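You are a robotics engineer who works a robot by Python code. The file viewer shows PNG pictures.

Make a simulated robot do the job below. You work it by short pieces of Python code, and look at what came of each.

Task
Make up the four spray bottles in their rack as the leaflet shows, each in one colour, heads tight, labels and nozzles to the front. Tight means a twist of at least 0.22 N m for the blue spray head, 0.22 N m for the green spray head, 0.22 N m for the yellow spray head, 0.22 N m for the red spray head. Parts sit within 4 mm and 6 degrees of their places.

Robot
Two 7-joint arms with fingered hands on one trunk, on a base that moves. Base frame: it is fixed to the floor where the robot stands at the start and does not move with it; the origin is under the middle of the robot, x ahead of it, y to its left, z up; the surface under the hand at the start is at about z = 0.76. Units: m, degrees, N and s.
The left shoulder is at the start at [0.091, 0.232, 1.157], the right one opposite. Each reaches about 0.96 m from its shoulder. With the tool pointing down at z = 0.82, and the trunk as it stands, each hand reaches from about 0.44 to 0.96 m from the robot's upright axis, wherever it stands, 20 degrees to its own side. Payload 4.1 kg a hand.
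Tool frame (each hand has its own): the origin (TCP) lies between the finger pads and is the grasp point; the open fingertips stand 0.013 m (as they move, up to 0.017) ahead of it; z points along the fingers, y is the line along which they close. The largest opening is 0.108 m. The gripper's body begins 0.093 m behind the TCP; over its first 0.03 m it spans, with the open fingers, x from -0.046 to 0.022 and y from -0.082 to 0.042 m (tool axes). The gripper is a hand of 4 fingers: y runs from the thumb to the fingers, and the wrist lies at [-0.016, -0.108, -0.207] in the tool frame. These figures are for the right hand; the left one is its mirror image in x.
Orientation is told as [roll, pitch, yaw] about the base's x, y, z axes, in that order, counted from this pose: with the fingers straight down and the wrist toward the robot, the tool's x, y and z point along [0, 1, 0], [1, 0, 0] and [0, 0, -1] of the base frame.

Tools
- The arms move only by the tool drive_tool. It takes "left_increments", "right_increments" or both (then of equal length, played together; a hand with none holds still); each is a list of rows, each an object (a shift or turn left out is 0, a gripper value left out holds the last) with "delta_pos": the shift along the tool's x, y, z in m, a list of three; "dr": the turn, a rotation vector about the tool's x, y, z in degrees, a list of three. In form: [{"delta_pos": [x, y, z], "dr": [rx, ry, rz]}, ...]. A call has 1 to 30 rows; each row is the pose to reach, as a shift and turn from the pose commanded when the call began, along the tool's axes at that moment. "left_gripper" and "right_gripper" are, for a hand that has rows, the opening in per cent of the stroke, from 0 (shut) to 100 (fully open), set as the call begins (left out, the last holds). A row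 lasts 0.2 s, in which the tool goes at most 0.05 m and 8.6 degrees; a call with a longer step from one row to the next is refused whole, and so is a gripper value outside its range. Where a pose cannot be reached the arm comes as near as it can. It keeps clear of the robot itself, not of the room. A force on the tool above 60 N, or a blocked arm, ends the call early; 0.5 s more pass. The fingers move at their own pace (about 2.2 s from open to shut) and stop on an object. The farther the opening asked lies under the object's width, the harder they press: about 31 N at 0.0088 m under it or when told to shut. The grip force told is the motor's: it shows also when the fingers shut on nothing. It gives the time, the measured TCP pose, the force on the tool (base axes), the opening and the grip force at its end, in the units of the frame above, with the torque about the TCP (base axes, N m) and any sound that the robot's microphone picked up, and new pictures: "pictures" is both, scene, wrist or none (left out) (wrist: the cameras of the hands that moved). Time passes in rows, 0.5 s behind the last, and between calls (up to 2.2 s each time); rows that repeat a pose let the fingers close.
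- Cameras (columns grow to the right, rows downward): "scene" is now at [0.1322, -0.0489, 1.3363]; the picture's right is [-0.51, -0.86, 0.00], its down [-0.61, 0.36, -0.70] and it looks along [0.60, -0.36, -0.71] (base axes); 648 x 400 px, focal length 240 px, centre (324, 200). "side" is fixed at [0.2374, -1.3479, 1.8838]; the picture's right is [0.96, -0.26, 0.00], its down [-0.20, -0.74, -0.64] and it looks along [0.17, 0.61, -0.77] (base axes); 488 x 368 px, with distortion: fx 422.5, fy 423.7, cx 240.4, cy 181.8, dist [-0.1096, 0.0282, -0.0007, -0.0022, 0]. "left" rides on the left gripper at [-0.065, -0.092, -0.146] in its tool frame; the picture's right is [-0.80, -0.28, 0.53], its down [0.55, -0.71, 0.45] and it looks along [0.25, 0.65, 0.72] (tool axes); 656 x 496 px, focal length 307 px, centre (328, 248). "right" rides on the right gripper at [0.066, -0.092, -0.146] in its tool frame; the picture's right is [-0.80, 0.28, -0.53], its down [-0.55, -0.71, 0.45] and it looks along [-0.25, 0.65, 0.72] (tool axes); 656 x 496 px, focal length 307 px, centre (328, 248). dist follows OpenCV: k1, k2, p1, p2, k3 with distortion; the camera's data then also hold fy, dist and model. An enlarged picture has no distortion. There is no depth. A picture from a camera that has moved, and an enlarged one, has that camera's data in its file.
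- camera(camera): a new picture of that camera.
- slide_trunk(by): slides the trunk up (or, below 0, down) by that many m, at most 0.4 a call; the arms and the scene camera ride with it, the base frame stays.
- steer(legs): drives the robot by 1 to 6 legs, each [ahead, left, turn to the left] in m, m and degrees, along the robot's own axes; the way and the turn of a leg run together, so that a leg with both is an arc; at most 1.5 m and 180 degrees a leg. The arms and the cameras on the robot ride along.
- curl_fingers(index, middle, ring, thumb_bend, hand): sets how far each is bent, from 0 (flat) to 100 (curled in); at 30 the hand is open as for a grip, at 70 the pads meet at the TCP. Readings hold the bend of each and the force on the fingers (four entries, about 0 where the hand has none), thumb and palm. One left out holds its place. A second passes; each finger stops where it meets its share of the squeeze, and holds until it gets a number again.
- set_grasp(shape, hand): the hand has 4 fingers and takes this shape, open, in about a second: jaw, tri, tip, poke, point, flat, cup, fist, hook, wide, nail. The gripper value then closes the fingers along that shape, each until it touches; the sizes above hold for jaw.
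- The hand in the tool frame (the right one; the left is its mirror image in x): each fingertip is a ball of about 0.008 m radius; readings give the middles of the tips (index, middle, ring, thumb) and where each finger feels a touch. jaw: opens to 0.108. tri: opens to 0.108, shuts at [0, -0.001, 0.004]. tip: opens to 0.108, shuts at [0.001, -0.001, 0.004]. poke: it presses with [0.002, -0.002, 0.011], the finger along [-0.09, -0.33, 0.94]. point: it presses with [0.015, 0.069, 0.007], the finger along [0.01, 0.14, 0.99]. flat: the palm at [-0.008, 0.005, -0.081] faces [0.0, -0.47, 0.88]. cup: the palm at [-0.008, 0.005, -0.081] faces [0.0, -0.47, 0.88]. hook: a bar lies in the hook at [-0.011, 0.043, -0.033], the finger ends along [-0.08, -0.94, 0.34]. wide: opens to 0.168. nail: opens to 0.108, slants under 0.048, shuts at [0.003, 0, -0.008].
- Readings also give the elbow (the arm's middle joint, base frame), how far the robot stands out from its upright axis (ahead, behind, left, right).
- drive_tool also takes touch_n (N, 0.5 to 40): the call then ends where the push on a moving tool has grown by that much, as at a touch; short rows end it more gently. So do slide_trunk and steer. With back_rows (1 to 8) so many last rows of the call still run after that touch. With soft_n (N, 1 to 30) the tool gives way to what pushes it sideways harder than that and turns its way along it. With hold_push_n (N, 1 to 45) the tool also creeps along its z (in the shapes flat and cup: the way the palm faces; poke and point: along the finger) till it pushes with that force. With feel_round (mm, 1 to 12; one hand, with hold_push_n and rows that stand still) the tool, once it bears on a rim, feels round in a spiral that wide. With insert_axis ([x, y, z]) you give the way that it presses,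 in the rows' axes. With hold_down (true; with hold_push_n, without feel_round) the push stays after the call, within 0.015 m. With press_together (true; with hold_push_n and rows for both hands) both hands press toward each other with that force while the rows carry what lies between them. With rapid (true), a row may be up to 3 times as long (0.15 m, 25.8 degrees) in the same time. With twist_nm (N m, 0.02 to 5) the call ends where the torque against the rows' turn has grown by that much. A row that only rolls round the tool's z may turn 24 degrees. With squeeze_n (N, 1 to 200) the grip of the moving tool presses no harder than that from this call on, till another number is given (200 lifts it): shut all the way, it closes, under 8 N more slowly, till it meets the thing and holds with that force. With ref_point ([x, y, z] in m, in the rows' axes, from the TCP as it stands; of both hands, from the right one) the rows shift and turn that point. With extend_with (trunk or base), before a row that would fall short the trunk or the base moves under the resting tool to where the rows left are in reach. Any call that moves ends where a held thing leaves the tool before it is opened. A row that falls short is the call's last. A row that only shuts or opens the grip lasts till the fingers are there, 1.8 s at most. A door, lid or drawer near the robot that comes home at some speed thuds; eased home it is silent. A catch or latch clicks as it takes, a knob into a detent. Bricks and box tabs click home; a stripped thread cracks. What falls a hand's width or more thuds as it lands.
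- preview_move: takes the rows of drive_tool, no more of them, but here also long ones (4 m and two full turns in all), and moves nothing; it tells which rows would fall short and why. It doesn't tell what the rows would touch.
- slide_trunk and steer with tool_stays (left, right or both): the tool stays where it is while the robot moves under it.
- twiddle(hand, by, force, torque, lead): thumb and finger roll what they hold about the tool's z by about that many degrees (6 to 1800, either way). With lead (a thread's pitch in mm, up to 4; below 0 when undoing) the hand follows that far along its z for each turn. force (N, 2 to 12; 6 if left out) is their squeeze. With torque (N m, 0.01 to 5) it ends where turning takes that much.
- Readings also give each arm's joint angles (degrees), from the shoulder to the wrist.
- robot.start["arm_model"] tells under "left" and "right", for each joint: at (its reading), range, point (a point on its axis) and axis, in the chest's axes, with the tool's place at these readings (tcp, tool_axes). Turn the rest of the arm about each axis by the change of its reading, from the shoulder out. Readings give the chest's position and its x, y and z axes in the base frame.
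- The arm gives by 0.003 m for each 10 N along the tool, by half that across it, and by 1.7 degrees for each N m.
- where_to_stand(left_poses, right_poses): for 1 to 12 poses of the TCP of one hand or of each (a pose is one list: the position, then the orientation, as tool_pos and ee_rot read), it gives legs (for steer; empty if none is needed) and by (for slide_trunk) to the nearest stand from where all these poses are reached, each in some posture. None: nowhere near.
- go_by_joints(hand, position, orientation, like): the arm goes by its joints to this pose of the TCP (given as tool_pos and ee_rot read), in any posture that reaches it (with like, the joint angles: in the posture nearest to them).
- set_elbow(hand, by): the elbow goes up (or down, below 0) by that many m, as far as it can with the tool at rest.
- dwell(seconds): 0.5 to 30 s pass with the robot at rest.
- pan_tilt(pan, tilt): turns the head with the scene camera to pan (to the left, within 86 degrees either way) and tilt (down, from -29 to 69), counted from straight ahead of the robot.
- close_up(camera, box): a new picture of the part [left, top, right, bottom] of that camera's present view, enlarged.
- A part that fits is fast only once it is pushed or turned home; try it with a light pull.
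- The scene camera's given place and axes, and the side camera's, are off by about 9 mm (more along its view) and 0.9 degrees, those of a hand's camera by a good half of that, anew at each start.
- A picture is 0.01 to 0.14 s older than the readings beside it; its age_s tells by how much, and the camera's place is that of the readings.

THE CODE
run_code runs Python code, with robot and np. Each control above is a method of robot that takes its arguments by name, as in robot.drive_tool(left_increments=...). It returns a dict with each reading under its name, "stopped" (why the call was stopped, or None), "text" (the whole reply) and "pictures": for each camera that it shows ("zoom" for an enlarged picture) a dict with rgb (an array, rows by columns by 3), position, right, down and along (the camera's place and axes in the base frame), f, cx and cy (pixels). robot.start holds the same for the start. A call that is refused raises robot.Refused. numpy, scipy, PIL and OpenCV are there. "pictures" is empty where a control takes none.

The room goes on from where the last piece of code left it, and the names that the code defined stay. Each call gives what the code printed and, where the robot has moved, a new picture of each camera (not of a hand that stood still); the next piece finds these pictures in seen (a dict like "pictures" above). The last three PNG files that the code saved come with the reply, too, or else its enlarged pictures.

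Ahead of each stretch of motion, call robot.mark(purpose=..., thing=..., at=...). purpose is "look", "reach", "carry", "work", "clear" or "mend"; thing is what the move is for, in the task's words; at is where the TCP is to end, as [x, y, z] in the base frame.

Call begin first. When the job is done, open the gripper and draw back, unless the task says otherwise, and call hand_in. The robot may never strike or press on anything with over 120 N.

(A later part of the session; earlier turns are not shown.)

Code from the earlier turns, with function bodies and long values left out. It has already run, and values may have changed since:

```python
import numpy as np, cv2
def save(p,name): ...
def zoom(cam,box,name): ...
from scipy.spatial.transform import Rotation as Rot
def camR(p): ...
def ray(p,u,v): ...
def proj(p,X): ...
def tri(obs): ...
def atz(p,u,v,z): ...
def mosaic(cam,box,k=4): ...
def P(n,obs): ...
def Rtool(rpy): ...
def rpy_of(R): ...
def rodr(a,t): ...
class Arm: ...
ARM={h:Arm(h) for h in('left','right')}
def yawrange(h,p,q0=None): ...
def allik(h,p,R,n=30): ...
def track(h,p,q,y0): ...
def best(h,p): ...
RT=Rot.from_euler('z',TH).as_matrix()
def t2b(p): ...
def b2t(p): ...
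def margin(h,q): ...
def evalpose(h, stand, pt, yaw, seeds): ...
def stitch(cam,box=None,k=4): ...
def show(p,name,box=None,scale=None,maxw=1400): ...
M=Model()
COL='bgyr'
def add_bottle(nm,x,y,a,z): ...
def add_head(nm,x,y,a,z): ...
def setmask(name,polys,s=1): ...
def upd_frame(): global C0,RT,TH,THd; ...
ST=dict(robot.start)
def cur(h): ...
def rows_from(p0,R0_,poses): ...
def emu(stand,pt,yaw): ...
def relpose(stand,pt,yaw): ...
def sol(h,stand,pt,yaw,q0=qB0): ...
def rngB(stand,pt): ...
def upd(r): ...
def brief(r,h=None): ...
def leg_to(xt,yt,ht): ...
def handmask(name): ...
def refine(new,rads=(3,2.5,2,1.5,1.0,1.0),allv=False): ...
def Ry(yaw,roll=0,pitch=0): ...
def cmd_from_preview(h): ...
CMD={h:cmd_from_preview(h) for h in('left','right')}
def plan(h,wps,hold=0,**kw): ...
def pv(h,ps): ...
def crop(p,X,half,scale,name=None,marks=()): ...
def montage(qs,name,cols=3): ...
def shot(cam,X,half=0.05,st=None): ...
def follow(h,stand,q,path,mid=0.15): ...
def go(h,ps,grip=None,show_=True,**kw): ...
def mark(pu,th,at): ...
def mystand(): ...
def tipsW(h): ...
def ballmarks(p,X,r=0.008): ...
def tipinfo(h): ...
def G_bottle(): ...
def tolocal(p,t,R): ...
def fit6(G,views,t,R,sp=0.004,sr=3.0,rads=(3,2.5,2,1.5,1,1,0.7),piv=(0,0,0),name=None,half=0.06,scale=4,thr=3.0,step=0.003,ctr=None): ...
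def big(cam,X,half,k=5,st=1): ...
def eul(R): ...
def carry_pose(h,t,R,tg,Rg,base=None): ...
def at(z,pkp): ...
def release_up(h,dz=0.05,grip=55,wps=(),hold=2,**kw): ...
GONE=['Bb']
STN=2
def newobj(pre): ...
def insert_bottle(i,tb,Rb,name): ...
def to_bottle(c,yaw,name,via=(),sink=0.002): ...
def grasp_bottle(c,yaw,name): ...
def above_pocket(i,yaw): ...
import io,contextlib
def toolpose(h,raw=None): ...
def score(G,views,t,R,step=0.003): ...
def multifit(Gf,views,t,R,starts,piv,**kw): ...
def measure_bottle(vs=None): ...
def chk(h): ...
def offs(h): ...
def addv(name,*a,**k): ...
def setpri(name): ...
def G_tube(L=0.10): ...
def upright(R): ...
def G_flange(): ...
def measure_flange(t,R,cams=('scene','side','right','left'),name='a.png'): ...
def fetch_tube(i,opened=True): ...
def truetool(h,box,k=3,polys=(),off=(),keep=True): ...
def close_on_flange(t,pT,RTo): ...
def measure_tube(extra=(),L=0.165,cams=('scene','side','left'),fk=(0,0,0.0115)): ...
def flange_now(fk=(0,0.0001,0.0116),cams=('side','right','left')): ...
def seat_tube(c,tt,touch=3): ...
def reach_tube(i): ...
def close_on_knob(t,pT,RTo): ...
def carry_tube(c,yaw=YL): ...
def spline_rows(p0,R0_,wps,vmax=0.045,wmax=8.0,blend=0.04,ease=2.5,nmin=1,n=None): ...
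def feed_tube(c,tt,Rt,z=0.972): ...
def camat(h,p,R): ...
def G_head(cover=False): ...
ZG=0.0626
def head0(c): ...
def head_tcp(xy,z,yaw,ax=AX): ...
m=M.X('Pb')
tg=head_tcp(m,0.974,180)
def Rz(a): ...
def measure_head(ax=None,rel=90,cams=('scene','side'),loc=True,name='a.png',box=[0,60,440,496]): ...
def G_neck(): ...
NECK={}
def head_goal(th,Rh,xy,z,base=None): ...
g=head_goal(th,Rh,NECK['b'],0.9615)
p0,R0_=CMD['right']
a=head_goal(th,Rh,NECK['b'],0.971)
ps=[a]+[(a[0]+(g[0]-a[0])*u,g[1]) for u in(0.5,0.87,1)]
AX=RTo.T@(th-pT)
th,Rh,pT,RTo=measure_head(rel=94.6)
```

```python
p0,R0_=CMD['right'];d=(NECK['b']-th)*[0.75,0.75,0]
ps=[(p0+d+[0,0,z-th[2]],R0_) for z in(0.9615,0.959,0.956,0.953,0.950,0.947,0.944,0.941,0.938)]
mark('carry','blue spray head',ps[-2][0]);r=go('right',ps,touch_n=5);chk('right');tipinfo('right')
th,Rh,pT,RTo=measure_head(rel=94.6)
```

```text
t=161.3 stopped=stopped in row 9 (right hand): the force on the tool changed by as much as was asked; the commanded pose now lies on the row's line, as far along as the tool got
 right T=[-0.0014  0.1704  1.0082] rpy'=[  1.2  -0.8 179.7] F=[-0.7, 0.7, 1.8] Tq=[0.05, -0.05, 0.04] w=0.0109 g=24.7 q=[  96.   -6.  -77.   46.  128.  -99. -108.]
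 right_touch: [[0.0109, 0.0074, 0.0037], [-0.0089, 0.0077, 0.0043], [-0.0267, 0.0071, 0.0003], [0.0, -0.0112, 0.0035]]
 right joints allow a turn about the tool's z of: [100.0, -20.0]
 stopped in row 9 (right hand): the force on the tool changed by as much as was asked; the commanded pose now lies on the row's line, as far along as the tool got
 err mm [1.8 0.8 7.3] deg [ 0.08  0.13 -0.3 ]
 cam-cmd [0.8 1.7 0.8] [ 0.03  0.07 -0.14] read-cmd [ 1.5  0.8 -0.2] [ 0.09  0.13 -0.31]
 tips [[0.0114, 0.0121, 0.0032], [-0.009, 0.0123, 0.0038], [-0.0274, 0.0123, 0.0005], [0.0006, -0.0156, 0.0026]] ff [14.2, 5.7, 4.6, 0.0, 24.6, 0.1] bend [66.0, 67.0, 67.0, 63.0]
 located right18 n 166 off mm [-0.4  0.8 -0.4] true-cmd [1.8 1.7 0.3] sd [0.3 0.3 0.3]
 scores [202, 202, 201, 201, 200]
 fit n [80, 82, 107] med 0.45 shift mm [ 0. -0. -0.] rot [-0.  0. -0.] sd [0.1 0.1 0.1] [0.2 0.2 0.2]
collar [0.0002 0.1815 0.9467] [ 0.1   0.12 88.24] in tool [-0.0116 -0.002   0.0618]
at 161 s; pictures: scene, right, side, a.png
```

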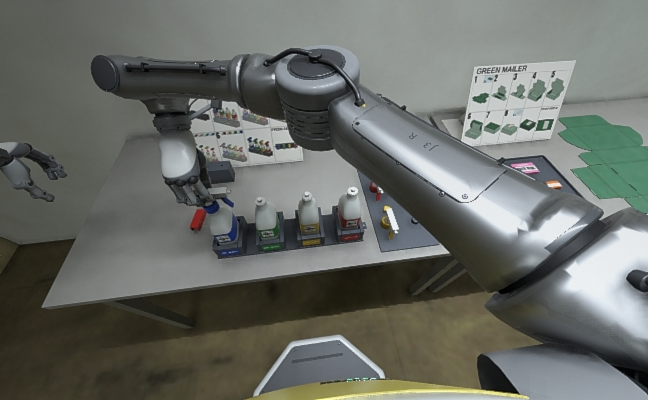

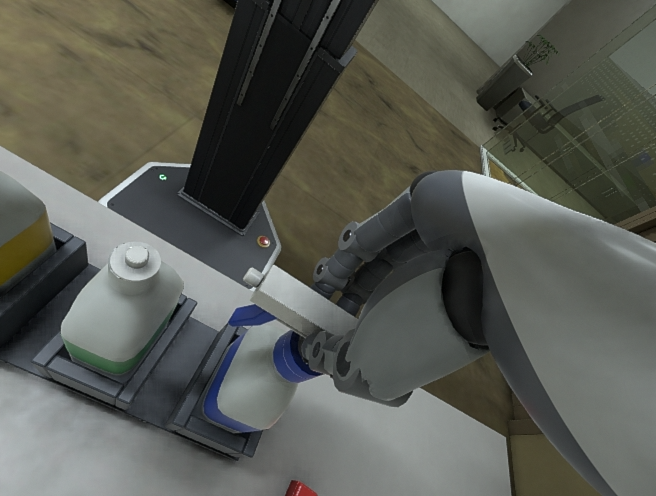

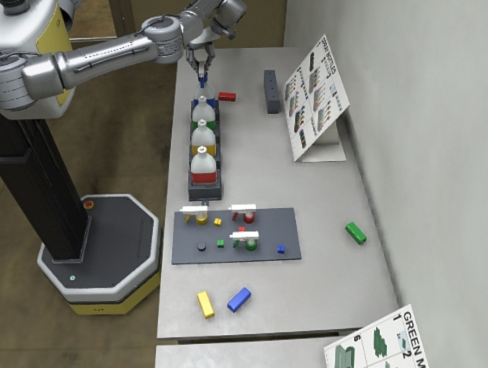

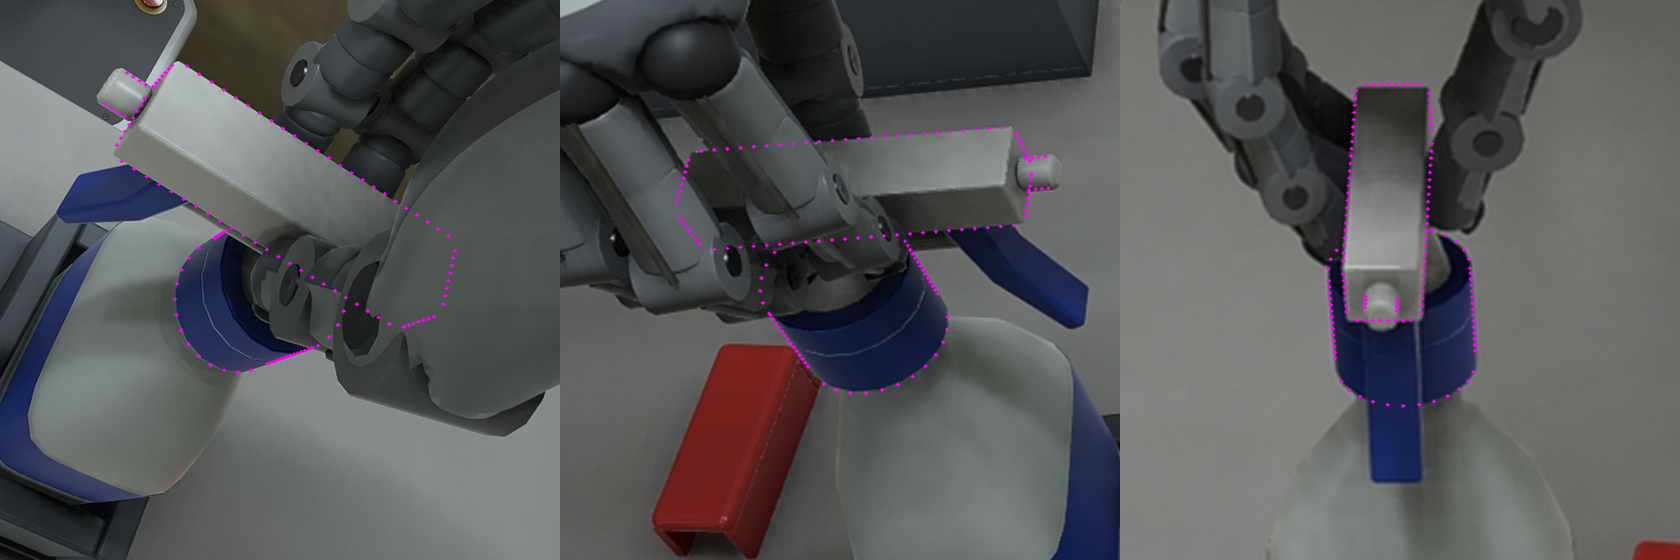

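```python
def turn_rows(c,ax,angles,dz=None,centre=0.7):
    """clockwise angles (deg, positive) about the neck's axis, from the commanded pose"""
    pc,Rc=CMD['right'];a0=pc+Rc@ax;d=(NECK[c]-a0)*[1,1,0]*centre;out=[]
    for k,a in enumerate(angles):
        R=Rot.from_euler('z',-a,degrees=True).as_matrix()@Rc;u=min(1,abs(a)/40)
        out.append((a0+d*u+[0,0,0 if dz is None else dz[k]]-R@ax,R))
    return out
def ramp(total,step=8.0,n0=1,n1=2):
    n=int(np.ceil(abs(total)/step+(n0+n1)/2));v=np.ones(n)
    for i in range(min(n0,n)):v[i]*=(i+1)/(n0+1)
    for i in range(min(n1,n)):v[-1-i]*=(i+1)/(n1+1)
    return np.cumsum(v)/v.sum()*total
def axis_torque(h='right',c='b'):
    F=np.array(ST.get(h+'_mean force',ST[h+'_wrist_force']));r_=cur(h)[0]-NECK[c];return ST[h+'_torque'][2]+r_[0]*F[1]-r_[1]*F[0]
AX=RTo.T@(th-pT)
ps=turn_rows('b',AX,ramp(72));assert pv('right',ps)
mark('work','blue spray head',ps[-1][0]);r=go('right',ps,hold_push_n=4,twist_nm=0.2);chk('right');tipinfo('right')
th,Rh,pT,RTo=measure_head(rel=92)
```

```text
11 rows: every row is in reach
t=164.0 stopped=None
 right T=[-0.0122  0.1781  1.0085] rpy'=[  1.5  -0.6 108. ] F=[-1.5, -0.3, 3.9] Tq=[-0.02, -0.05, 0.05] w=0.0115 g=25.0 q=[100.  18. -93.  92. 120. -35. -30.]
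 right_touch: [[0.0105, 0.0076, 0.0042], [-0.0089, 0.0068, 0.0044], [-0.0263, 0.0055, -0.0005], [-0.0006, -0.0104, 0.0029]]
 right joints allow a turn about the tool's z of: [20.0, -90.0]
 err mm [-1.5 -0.2  0.1] deg [-0.13  0.18 -0.01]
 cam-cmd [-1.1 -1.1  2.1] [-0.27  0.03  0.3 ] read-cmd [-1.8 -0.8  2.3] [-0.13  0.18  0.  ]
 tips [[0.0102, 0.0115, 0.0036], [-0.009, 0.0123, 0.0038], [-0.0274, 0.0123, 0.0005], [0.0006, -0.0156, 0.0026]] ff [12.7, 5.8, 4.4, 0.0, 23.2, 0.1] bend [67.0, 67.0, 67.0, 64.0]
 located right19 n 118 off mm [0.4 1.2 0.4] true-cmd [ 0.2 -1.   1.4] sd [0.4 0.4 0.4]
 scores [154, 154, 154, 153, 153]
 fit n [74, 88, 107] med 0.95 shift mm [-0.  0. -0.] rot [-0. -0.  0.] sd [0.1 0.1 0.2] [0.2 0.2 0.2]
collar [0.0007 0.1805 0.9449] [-0.22 -0.42 16.95] in tool [-0.0127 -0.0013  0.0624]
at 164 s; pictures: scene, right, side, a.png
```

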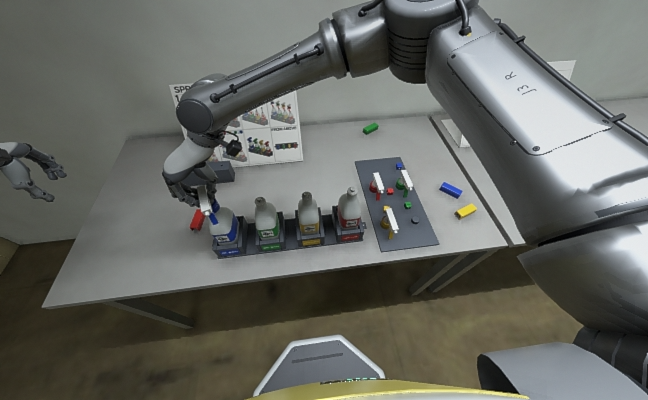

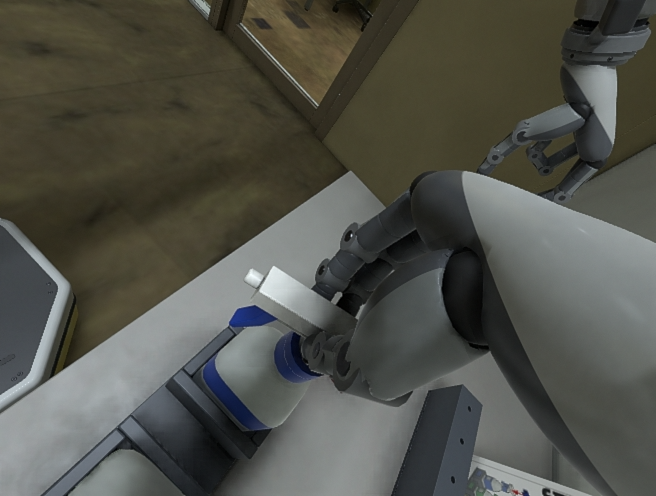

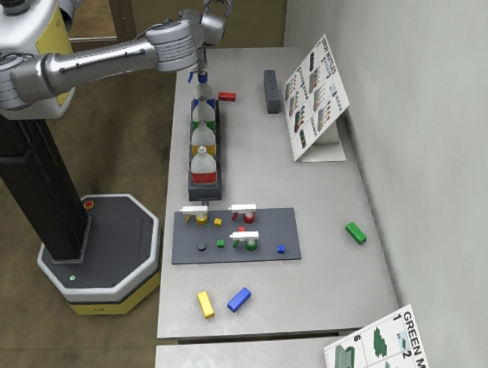

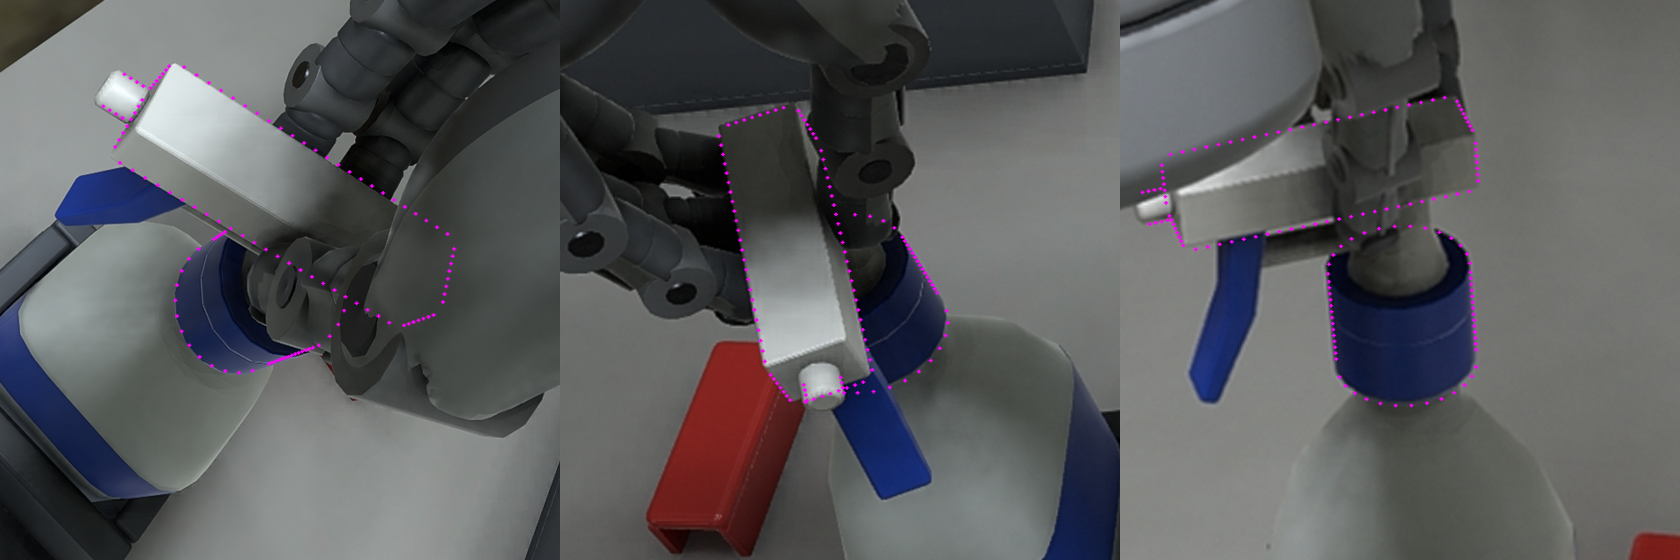

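```python
AX=RTo.T@(th-pT)
ang=np.cumsum([3,4,4,4,4,4,4,5,6,8,8,8,8,8,8,8,8,8,5,3.]);print(ang[-1])
ps=turn_rows('b',AX,ang);assert pv('right',ps)
mark('work','blue spray head',ps[-1][0]);r=go('right',ps,hold_push_n=4,twist_nm=0.2);chk('right');tipinfo('right')
th,Rh,pT,RTo=measure_head(rel=91)
```

```text
118.0
20 rows: every row is in reach
t=166.7 stopped=None
 right T=[-0.0111  0.1825  1.0076] rpy'=[ 1.4 -0.8 77.2] F=[1.4, -0.3, 2.8] Tq=[-0.04, -0.03, 0.05] w=0.0115 g=24.2 q=[ 130.    6. -124.  101.  147.    5.   -8.]
 right_touch: [[0.0102, 0.0065, 0.0038], [-0.0088, 0.0072, 0.0038], [-0.0275, 0.0074, 0.0005], [0.0005, -0.0117, 0.0025]]
 right hand out of reach, approached as far as the arm can: row 8 (row 8: the arm would meet the robot's body; short by 0.0 m and 1.0 degrees)
 right joints allow a turn about the tool's z of: [0.0, -120.0]
 err mm [-13.7  -9.4   1.4] deg [ 0.18 -0.05 87.2 ]
 cam-cmd [-0.9 -0.4  1.6] [0.08 0.04 0.22] read-cmd [-0.3 -1.5  1.9] [0.14 0.08 0.2 ]
 tips [[0.0102, 0.0115, 0.0036], [-0.009, 0.0123, 0.0038], [-0.0274, 0.0123, 0.0005], [0.0006, -0.0156, 0.0026]] ff [13.0, 6.4, 4.1, 0.0, 23.2, 0.0] bend [67.0, 67.0, 67.0, 64.0]
 located right20 n 57 off mm [ 0.4  0.7 -0.4] true-cmd [-0.3 -1.1  1.8] sd [0.4 0.4 0.5]
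 scores [144, 144, 144, 143, 143]
 fit n [74, 87, 102] med 1.00 shift mm [-0.   0.1 -0. ] rot [-0.1 -0.1  0. ] sd [0.1 0.2 0.2] [0.2 0.2 0.2]
collar [-0.0007  0.1798  0.9463] [  0.9   -0.22 -14.27] in tool [-0.0122 -0.0015  0.0609]
at 167 s; pictures: scene, right, side, a.png
```

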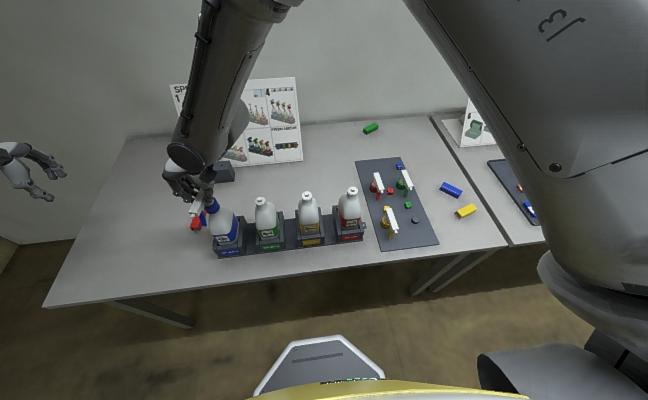

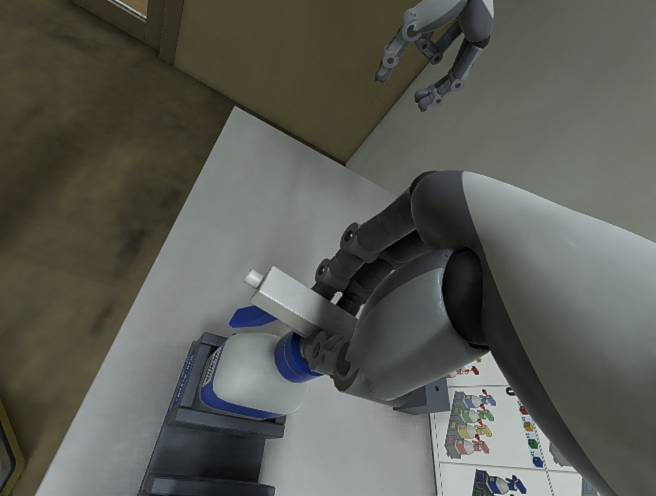

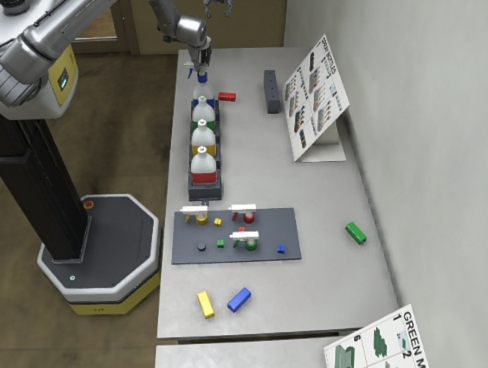

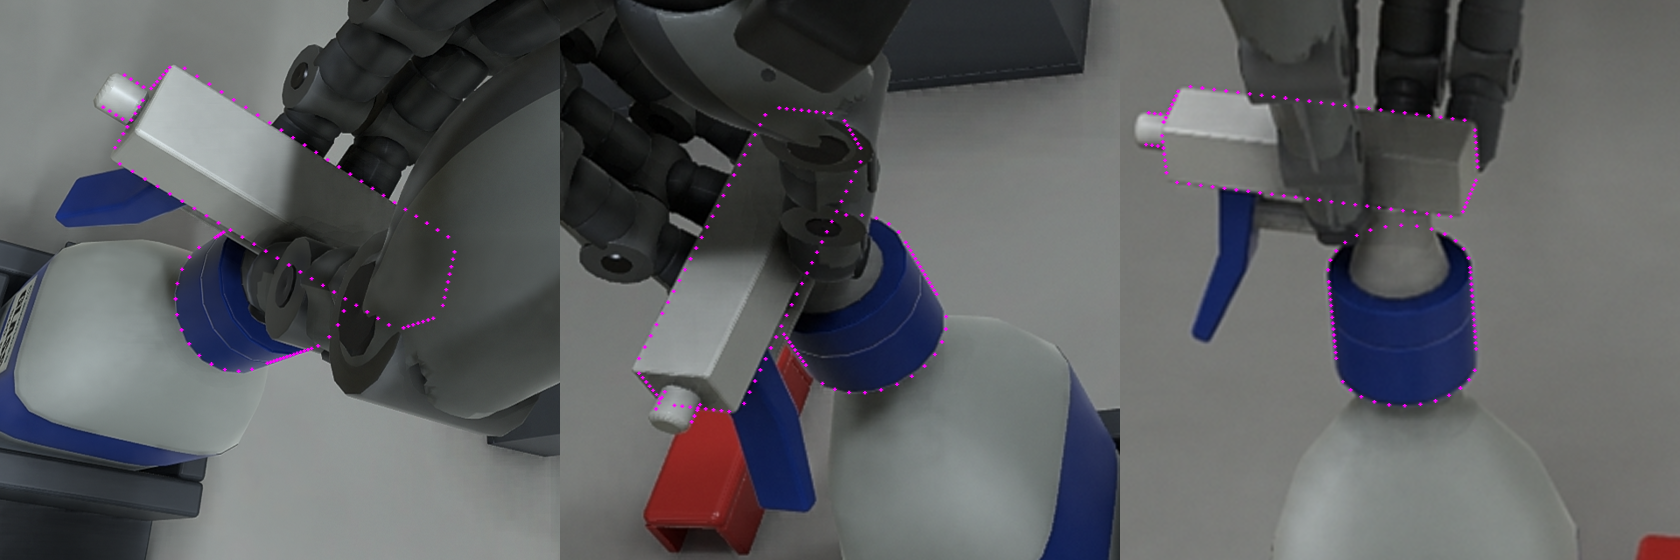

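```python
def chestpose():return np.array(ST['chest position']),np.array(ST['chest axes']).T
def tochest(p,R):
    c,A=chestpose();u,_,vt=np.linalg.svd(A);A=u@vt;return A.T@(np.array(p)-c),A.T@R
def simtrack(h,q,poses,W=None,mid=0.0,verb=1):
    a=ARM[h];out=[];q=q.copy();pp,RR=a.fk(q);off=None
    for p_,R_ in poses:
        p1,R1=tochest(p_,R_);rv=Rot.from_matrix(R1@RR.T).as_rotvec();n=int(max(np.linalg.norm(p1-pp)/0.01,np.degrees(np.linalg.norm(rv))/2))+1
        for u in np.linspace(0,1,n+1)[1:]:q,e=a.ik(pp+(p1-pp)*u,Rot.from_rotvec(rv*u).as_matrix()@RR,q,it=12,mid=mid)
        pp,RR=p1,R1;out.append((np.degrees(q),e,a.fk(q,True)[2][3]))
    return out
m=NECK['b']
def showtrack(q,ys,c='b',**k):
    o=simtrack('right',np.radians(q),[head_tcp(NECK[c],0.946,y) for y in ys],**k)
    for y,(qq,e,el) in zip(ys,o):print('  ',y,qq.round(0),'%.3f'%e,el.round(2))
    return o
o=showtrack([96,-6,-77,46,128,-99,-108],[180,144,108,90,77,50,20,-10])
print(ST['right_elbow'],chestpose()[0])
def selfmotion(h,q,dz):
    a=ARM[h];q=q.copy();p_,R_,Pj,_=a.fk(q,True);z0=Pj[3][2]
    for k in range(400):
        pp,RR,Pj,A=a.fk(q,True)
        if (z0+dz-Pj[3][2])*np.sign(dz)<=0:break
        J=np.vstack([np.cross(A,pp-Pj).T,A.T]);n=np.linalg.svd(J)[2][-1]
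        g=(a.fk(q+1e-4*n,True)[2][3][2]-Pj[3][2])/1e-4
        if abs(g)<1e-3:break
        q2,e=a.ik(p_,R_,q+n*0.02*np.sign(g*dz),it=8,mid=0)
        if e>1e-3:break
        q=q2
    return q
q=np.radians(ST['right_joint angles'])
for dz in(-0.1,-0.2,-0.3,-0.38):
    q2=selfmotion('right',q,dz);print(dz,np.degrees(q2).round(0),ARM['right'].fk(q2,True)[2][3].round(2))
```

```text
180 [  96.   -5.  -77.   48.  127.  -98. -109.] 0.000 [ 0.43 -0.05  0.01]
   144 [ 95.   9. -82.  71. 131. -68. -75.] 0.000 [ 0.46 -0.14  0.03]
   108 [105.  17. -98.  92. 127. -30. -34.] 0.000 [ 0.46 -0.17  0.11]
   90 [ 120.   13. -116.   99.  130.   -6.  -12.] 0.000 [ 0.42 -0.12  0.19]
   77 [ 132.    4. -126.  101.  143.    6.   -2.] 0.000 [ 0.37 -0.05  0.22]
   50 [ 149.  -13. -135.  102.  163.   16.   22.] 0.000 [0.26 0.05 0.23]
   20 [ 158.  -22. -138.   98.  163.    3.   59.] 0.029 [0.2  0.1  0.21]
   -10 [ 159.  -22. -137.   91.  163.  -20.   85.] 0.056 [0.2  0.1  0.21]
[0.2562, -0.3524, 1.4868] [-0.0963 -0.202   1.2667]
-0.1 [ 129.    6. -122.   98.  163.    1.  -24.] [ 0.38 -0.07  0.22]
-0.2 [ 129.    6. -122.   98.  163.    1.  -24.] [ 0.38 -0.07  0.22]
-0.3 [ 129.    6. -122.   98.  163.    1.  -24.] [ 0.38 -0.07  0.22]
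-0.38 [ 129.    6. -122.   98.  163.    1.  -24.] [ 0.38 -0.07  0.22]
at 167 s; pictures: none, as the robot has not moved
```

```python
def trace(h,q,sgn,n=200,every=12):
    a=ARM[h];q=q.copy();p_,R_=a.fk(q);prev=None;out=[]
    for k in range(n):
        pp,RR,Pj,A=a.fk(q,True);J=np.vstack([np.cross(A,pp-Pj).T,A.T]);nv=np.linalg.svd(J)[2][-1]
        if prev is None:nv*=np.sign(nv[4])*sgn
        elif nv@prev<0:nv=-nv
        prev=nv;qn=q+nv*0.03
        if (qn<a.lim[:,0]+0.02).any() or (qn>a.lim[:,1]-0.02).any():break
        q,e=a.ik(p_,R_,qn,it=8,mid=0);out.append(q.copy())
        if k%every==0:print('   ',np.degrees(q).round(0),Pj[3].round(2))
    return out
print('77');trace('right',np.radians(ST['right_joint angles']),-1)
for y in(85,92,100):
    q=np.radians(simtrack('right',np.radians(ST['right_joint angles']),[head_tcp(NECK['b'],0.946,y)])[0][0]);print(y);trace('right',q,-1,n=130)
```

```text
77
    [ 130.    6. -124.  101.  146.    5.   -7.] [ 0.38 -0.06  0.22]
    [ 132.    4. -127.  103.  133.   10.    8.] [ 0.37 -0.05  0.22]
    [ 135.    1. -133.  104.  122.   17.   22.] [ 0.35 -0.03  0.23]
    [ 141.   -6. -141.  104.  117.   27.   34.] [0.32 0.01 0.23]
85
    [ 125.    9. -120.  100.  139.   -1.  -11.] [ 0.4  -0.09  0.21]
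    [ 125.    9. -122.  102.  124.    2.    3.] [ 0.4  -0.09  0.21]
    [ 127.    8. -126.  103.  111.    7.   17.] [ 0.39 -0.08  0.21]
    [ 132.    3. -134.  103.  104.   17.   29.] [ 0.37 -0.05  0.22]
    [ 139.   -5. -143.  103.  105.   30.   37.] [ 0.33 -0.    0.22]
92
    [ 119.   13. -114.   98.  133.   -9.  -17.] [ 0.42 -0.12  0.18]
    [ 116.   15. -113.  100.  117.  -10.   -4.] [ 0.43 -0.14  0.17]
    [ 111.   17. -109.  101.  102.  -14.    7.] [ 0.44 -0.16  0.15]
    [ 102.   20. -100.  102.   91.  -24.   11.] [ 0.46 -0.19  0.1 ]
    [ 92.  21. -89. 102.  84. -37.  10.] [ 0.47 -0.22  0.04]
    [ 82.  19. -78. 101.  78. -49.   7.] [ 0.47 -0.23 -0.02]
    [ 73.  15. -67. 101.  72. -61.   3.] [ 0.46 -0.23 -0.09]
    [ 64.  10. -56. 100.  66. -73.  -2.] [ 0.43 -0.21 -0.15]
    [ 56.   2. -47.  99.  58. -85.  -7.] [ 0.4  -0.18 -0.2 ]
    [ 50.  -7. -38.  98.  49. -95. -15.] [ 0.36 -0.13 -0.23]
    [  45.  -16.  -30.   96.   39. -103.  -23.] [ 0.33 -0.09 -0.25]
100
    [ 111.   16. -106.   96.  129.  -20.  -25.] [ 0.44 -0.15  0.15]
    [ 106.   18. -101.   97.  114.  -24.  -15.] [ 0.46 -0.18  0.12]
    [ 97.  20. -92.  98. 101. -33.  -9.] [ 0.47 -0.2   0.07]
    [ 88.  20. -82.  98.  91. -44.  -7.] [ 0.47 -0.22  0.01]
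    [ 78.  17. -71.  98.  83. -56.  -7.] [ 0.47 -0.22 -0.05]
    [ 69.  12. -60.  98.  76. -68. -10.] [ 0.45 -0.21 -0.11]
    [ 61.   6. -50.  97.  68. -80. -14.] [ 0.42 -0.19 -0.17]
    [ 54.  -2. -41.  96.  59. -91. -19.] [ 0.39 -0.15 -0.21]
    [  49.  -11.  -32.   94.   50. -101.  -26.] [ 0.35 -0.11 -0.24]
    [  45.  -21.  -24.   92.   38. -108.  -34.] [ 0.31 -0.06 -0.24]
at 167 s; pictures: none, as the robot has not moved
```

```python
o=showtrack([69,12,-60,98,76,-68,-10],[100,70,40,10,-10,40,90,130,170,130,90,40,-10,90,170,130,90])
AX=RTo.T@(th-pT)
ps=turn_rows('b',AX,-ramp(23,8,1,1),centre=0.3);assert pv('right',ps)
mark('mend','blue spray head',ps[-1][0]);r=go('right',ps);print(r['right_elbow'])
```

```text
100 [ 69.  12. -60.  98.  76. -68. -10.] 0.000 [ 0.45 -0.21 -0.12]
   70 [ 65.  11. -63. 105.  50. -73.  28.] 0.000 [ 0.43 -0.21 -0.15]
   40 [ 63.   5. -65. 105.  31. -88.  58.] 0.000 [ 0.42 -0.17 -0.17]
   10 [  62.   -4.  -65.   98.   21. -106.   81.] 0.000 [ 0.4  -0.12 -0.18]
   -10 [  70.   -5.  -70.   93.   29. -114.  104.] 0.000 [ 0.41 -0.1  -0.14]
   40 [ 71.  10. -73. 107.  37. -82.  67.] 0.000 [ 0.44 -0.19 -0.12]
   90 [ 76.  17. -71. 102.  73. -57.   8.] 0.000 [ 0.46 -0.23 -0.07]
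   130 [ 79.  11. -64.  83. 104. -72. -49.] 0.000 [ 0.46 -0.18 -0.06]
   170 [ 86.  -2. -62.  57. 112. -99. -93.] 0.000 [ 0.44 -0.09 -0.03]
   130 [ 79.  11. -64.  83. 104. -72. -49.] 0.000 [ 0.46 -0.18 -0.05]
   90 [ 77.  18. -72. 102.  73. -55.   8.] 0.000 [ 0.46 -0.23 -0.06]
   40 [ 72.  10. -74. 107.  38. -81.  68.] 0.000 [ 0.45 -0.19 -0.11]
   -10 [  72.   -5.  -71.   94.   32. -113.  106.] 0.000 [ 0.42 -0.1  -0.13]
   90 [ 78.  18. -73. 102.  73. -55.   8.] 0.000 [ 0.46 -0.23 -0.06]
   170 [ 86.  -2. -62.  57. 113. -99. -93.] 0.000 [ 0.44 -0.09 -0.03]
   130 [ 80.  11. -66.  83. 106. -71. -50.] 0.000 [ 0.46 -0.18 -0.05]
   90 [ 79.  18. -74. 102.  74. -53.   9.] 0.000 [ 0.47 -0.23 -0.05]
4 rows: every row is in reach
t=168.0 stopped=None
 right T=[-0.0115  0.179   1.007 ] rpy'=[ 1.2 -0.7 99.9] F=[-0.7, -0.1, 2.6] Tq=[-0.05, 0.0, -0.04] w=0.0116 g=24.8 q=[ 110.   16. -105.   95.  128.  -21.  -25.]
 right_touch: [[0.0095, 0.0083, 0.0037], [-0.0089, 0.007, 0.0044], [-0.0278, 0.0059, -0.001], [0.0002, -0.0108, 0.0021]]
 right joints allow a turn about the tool's z of: [20.0, -100.0]
 err mm [-0.3 -0.6  1.3] deg [ 0.04 -0.08 -0.1 ]
[0.3017, -0.4629, 1.4041]
at 168 s; pictures: scene, right, side
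```

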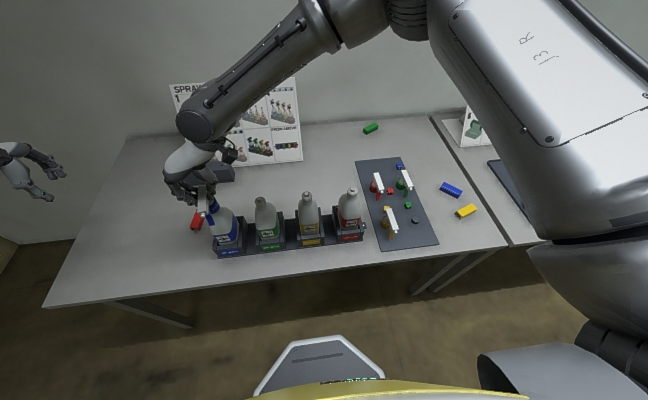

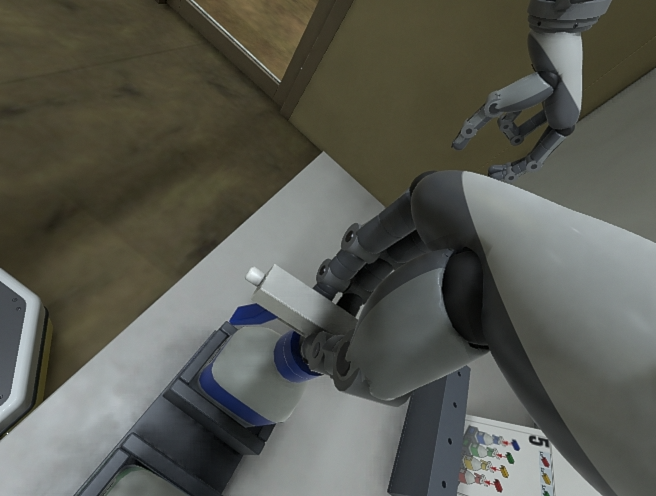

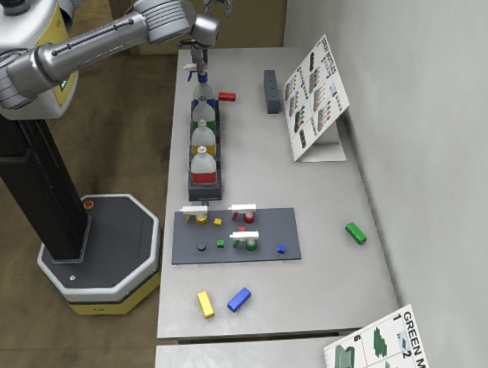

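```python
r=upd(robot.set_elbow(hand='right',by=-0.23));brief(r,'right');print(r['right_elbow'])
assert r['right_joint angles'][5]<-45 and r['right_joint angles'][4]<100
CMD['right']=cmd_from_preview('right');chk('right')
ps=turn_rows('b',AX,ramp(100));assert pv('right',ps)
mark('work','blue spray head',ps[-1][0]);r=go('right',ps,hold_push_n=4,twist_nm=0.2);chk('right');tipinfo('right')
th,Rh,pT,RTo=measure_head(rel=91)
```

```text
t=169.7 stopped=None
 right T=[-0.0117  0.1787  1.0069] rpy'=[ 1.3 -0.7 99.9] F=[0.7, 0.1, 4.2] Tq=[0.02, -0.02, -0.02] w=0.0116 g=25.5 q=[ 72.  14. -64.  98.  80. -63.  -9.]
 right_touch: [[0.0093, 0.008, 0.0039], [-0.0092, 0.0069, 0.0037], [-0.0272, 0.0074, -0.0002], [-0.0005, -0.0102, 0.0024]]
[0.2959, -0.5204, 1.1702]
 cam-cmd [ 0.  -1.8  1.7] [-0.14 -0.05 -0.01] read-cmd [-0.4 -0.9  1.2] [ 0.03  0.01 -0.1 ]
14 rows: every row is in reach
t=173.0 stopped=None
 right T=[-0.001   0.1904  1.0074] rpy'=[ 1.3 -0.4  0.1] F=[0.6, -0.9, 3.3] Tq=[-0.01, 0.0, -0.01] w=0.0121 g=24.9 q=[  65.   -5.  -67.   97.   22. -110.   92.]
 right_touch: [[0.0073, 0.0083, 0.004], [-0.0089, 0.0072, 0.0034], [-0.0269, 0.007, 0.0], [-0.0001, -0.0093, 0.0036]]
 right joints allow a turn about the tool's z of: [10.0, -190.0]
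 err mm [-1.5 -1.   1.7] deg [0.   0.27 0.1 ]
 cam-cmd [-1.3 -1.5  2.8] [0.08 0.39 0.2 ] read-cmd [-1.5 -0.9  2.4] [0.01 0.27 0.1 ]
 tips [[0.0081, 0.0122, 0.0041], [-0.009, 0.0123, 0.0038], [-0.0271, 0.0122, -0.0003], [0.0006, -0.0156, 0.0026]] ff [13.5, 6.5, 3.2, 0.0, 22.3, 0.1] bend [67.0, 67.0, 68.0, 63.0]
 located right21 n 141 off mm [-0.5 -0.9  1.3] true-cmd [-0.  -0.5  1.9] sd [0.4 0.4 0.2]
 scores [153, 153, 152, 151, 150]
 fit n [76, 51, 101] med 0.65 shift mm [ 0.1  0.  -0. ] rot [-0.1  0.  -0. ] sd [0.1 0.1 0.1] [0.2 0.2 0.2]
collar [-0.0007  0.1799  0.9455] [  0.42  -0.4  -92.33] in tool [-0.0124 -0.0015  0.0611]
at 173 s; pictures: scene, right, side, a.png
```

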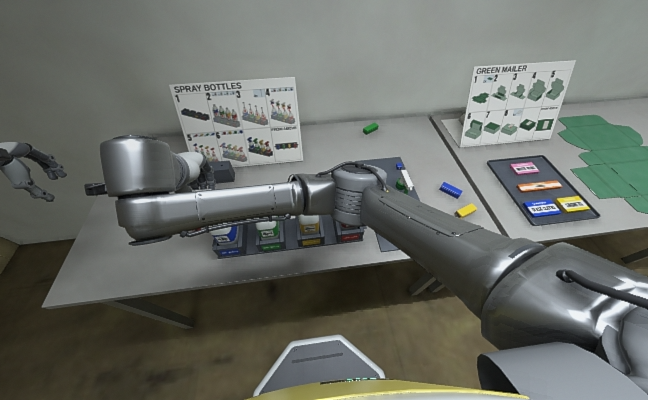

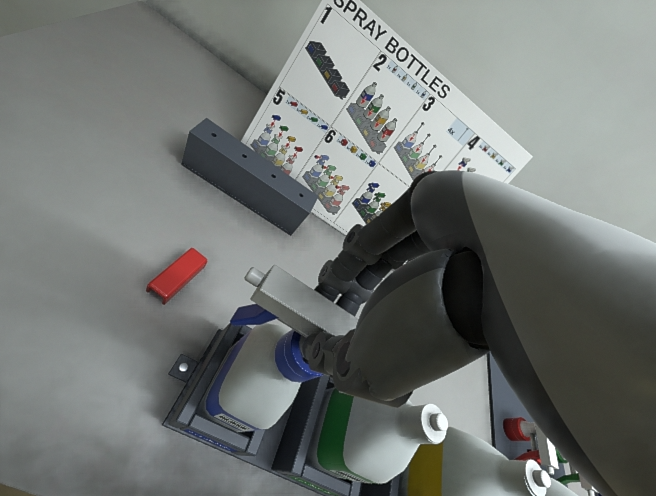

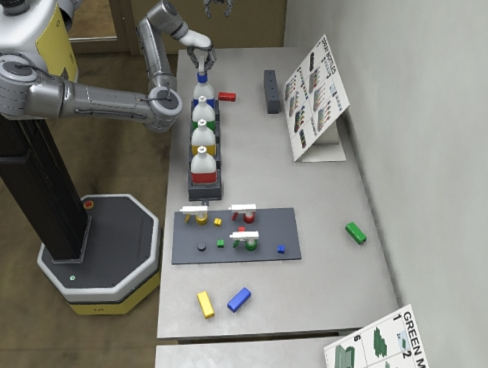

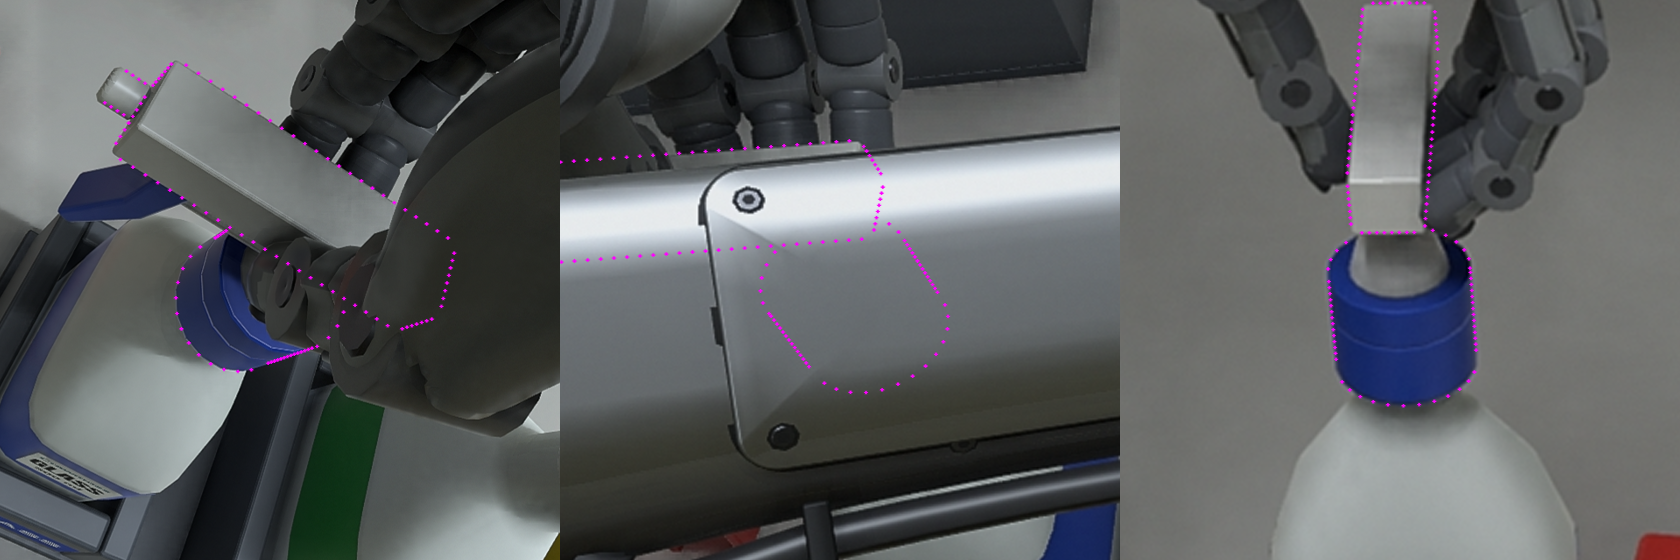

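```python
def head_side(c,yaw,z0=0.945,name=None,cams=('side',)):
    X=np.array([NECK[c][0],NECK[c][1],z0]);vs=[shot(cam,X+[0,0,0.035],0.055,STN) for cam in cams]
    with contextlib.redirect_stdout(io.StringIO()):
        t,R=multifit(G_head,vs,X,Rz(yaw),[(0,0,dz,0,0,da) for dz in(-2,0,2) for da in(-3,0,3)],piv=(0,0,0),sp=(0.001,0.0003,0.003) if len(cams)==1 else 0.002,sr=(0.3,0.3,4),rads=(2,1.5,1,0.7),name=name,half=0.07,scale=4,ctr=(0,0,0.03))
    print('head',c,b2t(t),eul(R));return t,R
t_,R_=head_side('b',-92)
def regrip(c,yaw_head,z_collar,hand_yaw,off,step=18.0):
    """open, rise, roll back to hand_yaw and come down on the bar; off = TCP ahead of the axis toward the nozzle"""
    p0,R0_=CMD['right'];y0=rpy_of(RT.T@R0_)[2];y0=hand_yaw-((hand_yaw-y0)%360)
    tgt=np.array([NECK[c][0],NECK[c][1],z_collar+ZG-0.001])+Rz(yaw_head)@[-off,0,0];top=tgt+[0,0,0.028]
    ps=[CMD['right']]*2+[(p0+[0,0,0.008],R0_),((p0+top)/2+[0,0,0.008],Ry(y0+2)),(top,Ry(y0+8))]
    ps+=[(top,Ry(y0+8+a)) for a in ramp(hand_yaw-y0-8,step,1,2)]
    ps+=[(top+(tgt-top)*u,Ry(hand_yaw)) for u in(0.3,0.7,0.93,1)]
    o=simtrack('right',np.radians(ST['right_joint angles']),ps);print(' sim end',o[-1][0].round(0),max(x[1] for x in o),'min|j6|',min(abs(x[0][5]) for x in o).round(0))
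    assert pv('right',ps);mark('work',NAME[c]+' spray head',tgt);r=go('right',ps,grip=42);chk('right');return r
NAME=dict(b='blue',g='green',y='yellow',r='red')
r=regrip('b',-92,0.9455,178,0.0)
t_,R_=head_side('b',-92,name='a.png',cams=('side','scene'))
pT,RTo,cr_=truetool('right',[0,60,440,496],3,polys=[[(235,265),(275,255),(370,320),(340,400),(265,385),(225,330)]]);print('axis in tool',RTo.T@(t_-pT))
```

```text
head b [-0.001   0.1805  0.9452] [  0.12  -0.08 -91.75]
 sim end [  86.   -9.  -56.   47.  105. -107. -103.] 6.601697875319752e-11 min|j6| 68.0
20 rows: every row is in reach
t=179.0 stopped=None
 right T=[-0.0005  0.1792  1.0068] rpy'=[  0.2  -0.1 178. ] F=[-0.3, -0.1, -0.2] Tq=[0.04, 0.0, -0.01] w=0.045 g=0.1 q=[  95.   -6.  -75.   46.  125.  -98. -107.]
 right joints allow a turn about the tool's z of: [90.0, -20.0]
 err mm [-0.3 -1.2 -0.3] deg [-0.2   0.11 -0.01]
 cam-cmd [ 0.4 -1.8 -0. ] [-0.23 -0.04  0.02] read-cmd [-0.3 -1.2 -0.3] [-0.2   0.11 -0.01]
head b [-0.0003  0.1808  0.945 ] [ -0.21   0.41 -90.96]
 located right22 n 165 off mm [-0.6  0.9  0.4] true-cmd [ 1.1 -1.3 -1.1] sd [0.3 0.3 0.3]
axis in tool [-0.0018  0.0014  0.061 ]
at 179 s; pictures: scene, right, side, a.png
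```

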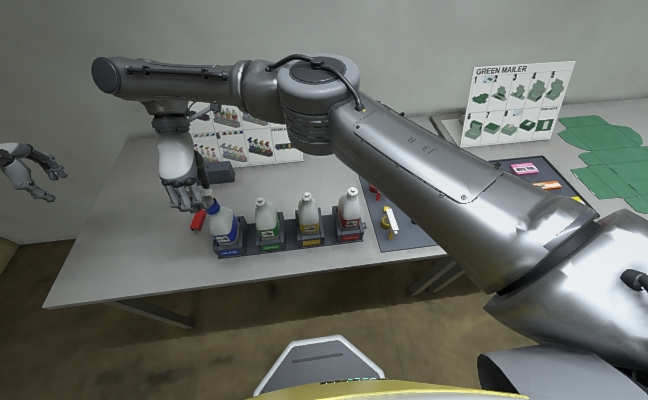

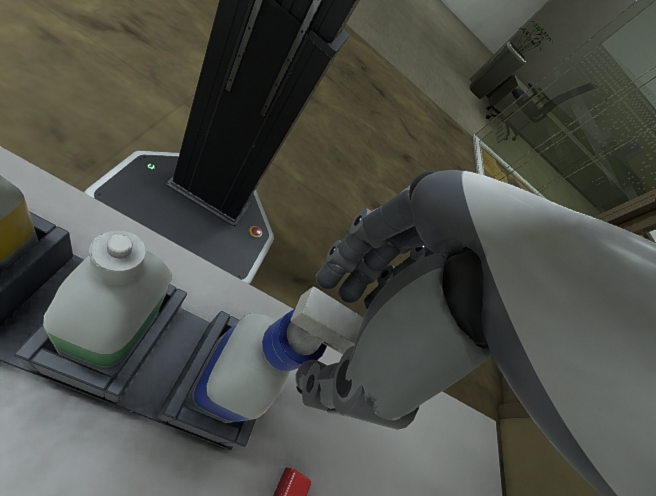

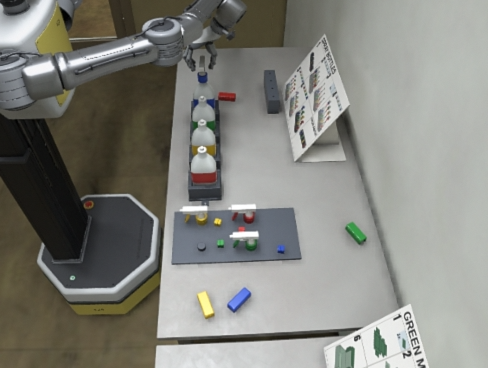

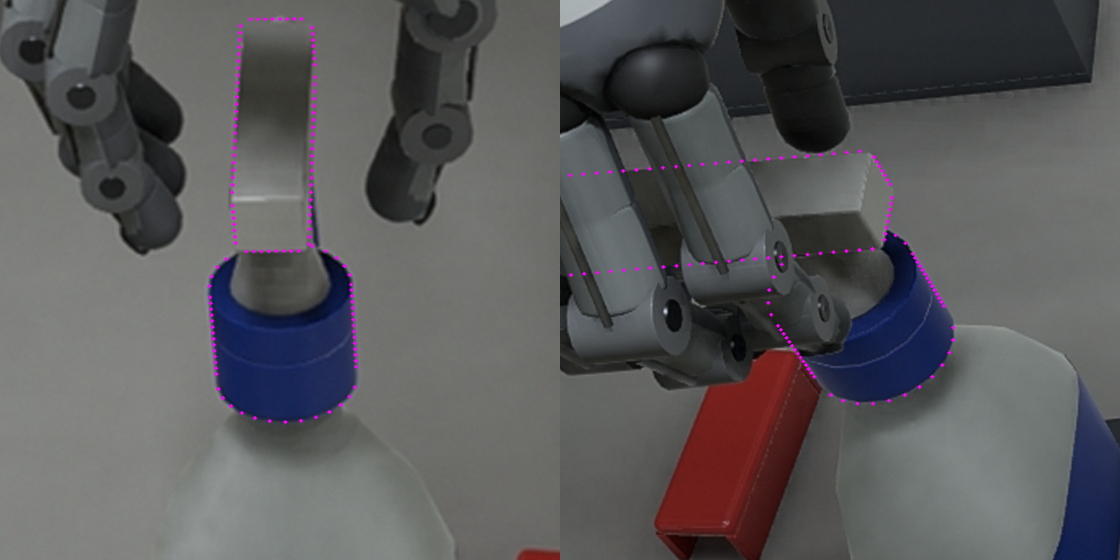

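```python
p0,R0_=CMD['right'];ax=RTo.T@(t_-pT);d=RTo@[ax[0],ax[1],0]*0.6
r=go('right',[(p0+d,R0_)]*6,grip=0,squeeze_n=16);tipinfo('right')
AX=np.array([-0.0005,0.0,0.061])
ps=turn_rows('b',AX,ramp(50,8,1,1));assert pv('right',ps)
r=go('right',ps,hold_push_n=3,twist_nm=0.2);print(r['right_elbow'])
assert not r['stopped']
q=np.radians(ST['right_joint angles']);q2=selfmotion('right',q,-0.15);print(np.degrees(q2).round(0),ARM['right'].fk(q2,True)[2][3])
o=showtrack(np.degrees(q2),[128,90,60,30,0,-15,-30,-45])
```

```text
t=180.7 stopped=None
 right T=[-0.0012  0.1804  1.007 ] rpy'=[  0.2   0.  178. ] F=[0.0, 0.0, -0.2] Tq=[0.02, 0.0, -0.01] w=0.0149 g=5.1 q=[  95.   -7.  -74.   46.  125.  -98. -107.]
 left_mean force: [-0.16, 0.13, -0.09]
 right_mean force: [-0.06, 0.35, 0.15]
 right_touch: [None, [-0.0103, 0.0045, 0.0047], None, [-0.0007, -0.0141, 0.0032]]
 right joints allow a turn about the tool's z of: [90.0, -10.0]
 err mm [-0.3 -1.2 -0.1] deg [-0.2   0.01 -0.01]
 tips [[0.0082, 0.0128, 0.0041], [-0.0096, 0.0117, 0.0052], [-0.0281, 0.0114, 0.0008], [-0.0012, -0.0196, 0.0032]] ff [0.0, 1.1, 0.2, 0.1, 1.1, 0.0] bend [66.0, 67.0, 67.0, 61.0]
8 rows: every row is in reach
t=182.8 stopped=None
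 right T=[-0.0022  0.1787  1.0052] rpy'=[  0.1   0.2 128. ] F=[0.3, 0.3, 3.0] Tq=[-0.01, -0.01, 0.01] w=0.0116 g=15.9 q=[ 92.  13. -80.  80. 121. -58. -54.]
 right_touch: [[0.0086, 0.006, 0.0042], [-0.009, 0.0056, 0.0039], [-0.0267, 0.0062, 0.0003], [0.0008, -0.0114, 0.0024]]
 right joints allow a turn about the tool's z of: [30.0, -70.0]
 err mm [-1.4 -1.9 -1.9] deg [-0.22 -0.04 -0.01]
[0.3191, -0.4737, 1.2894]
[ 69.   3. -49.  81.  87. -86. -46.] [ 0.4343 -0.1534 -0.1273]
   128 [ 68.   4. -49.  84.  88. -86. -45.] 0.000 [ 0.43 -0.16 -0.13]
   90 [ 60.   7. -53. 100.  61. -78.  -2.] 0.000 [ 0.42 -0.19 -0.18]
   60 [ 56.   3. -56. 105.  37. -85.  30.] 0.000 [ 0.4  -0.18 -0.2 ]
   30 [ 55.  -4. -59. 102.  19. -99.  56.] 0.000 [ 0.38 -0.13 -0.22]
   0 [  55.  -13.  -59.   92.    7. -113.   77.] 0.000 [ 0.35 -0.08 -0.21]
   -15 [  50.  -21.  -52.   82.   -9. -114.   78.] 0.019 [ 0.31 -0.04 -0.23]
   -30 [  55.  -21.  -53.   73.   -4. -114.   94.] 0.050 [ 0.33 -0.03 -0.21]
   -45 [  91.   -7.  -81.   80.   65. -114.  146.] 0.000 [ 0.42 -0.05 -0.02]
at 183 s; pictures: scene, right, side
```

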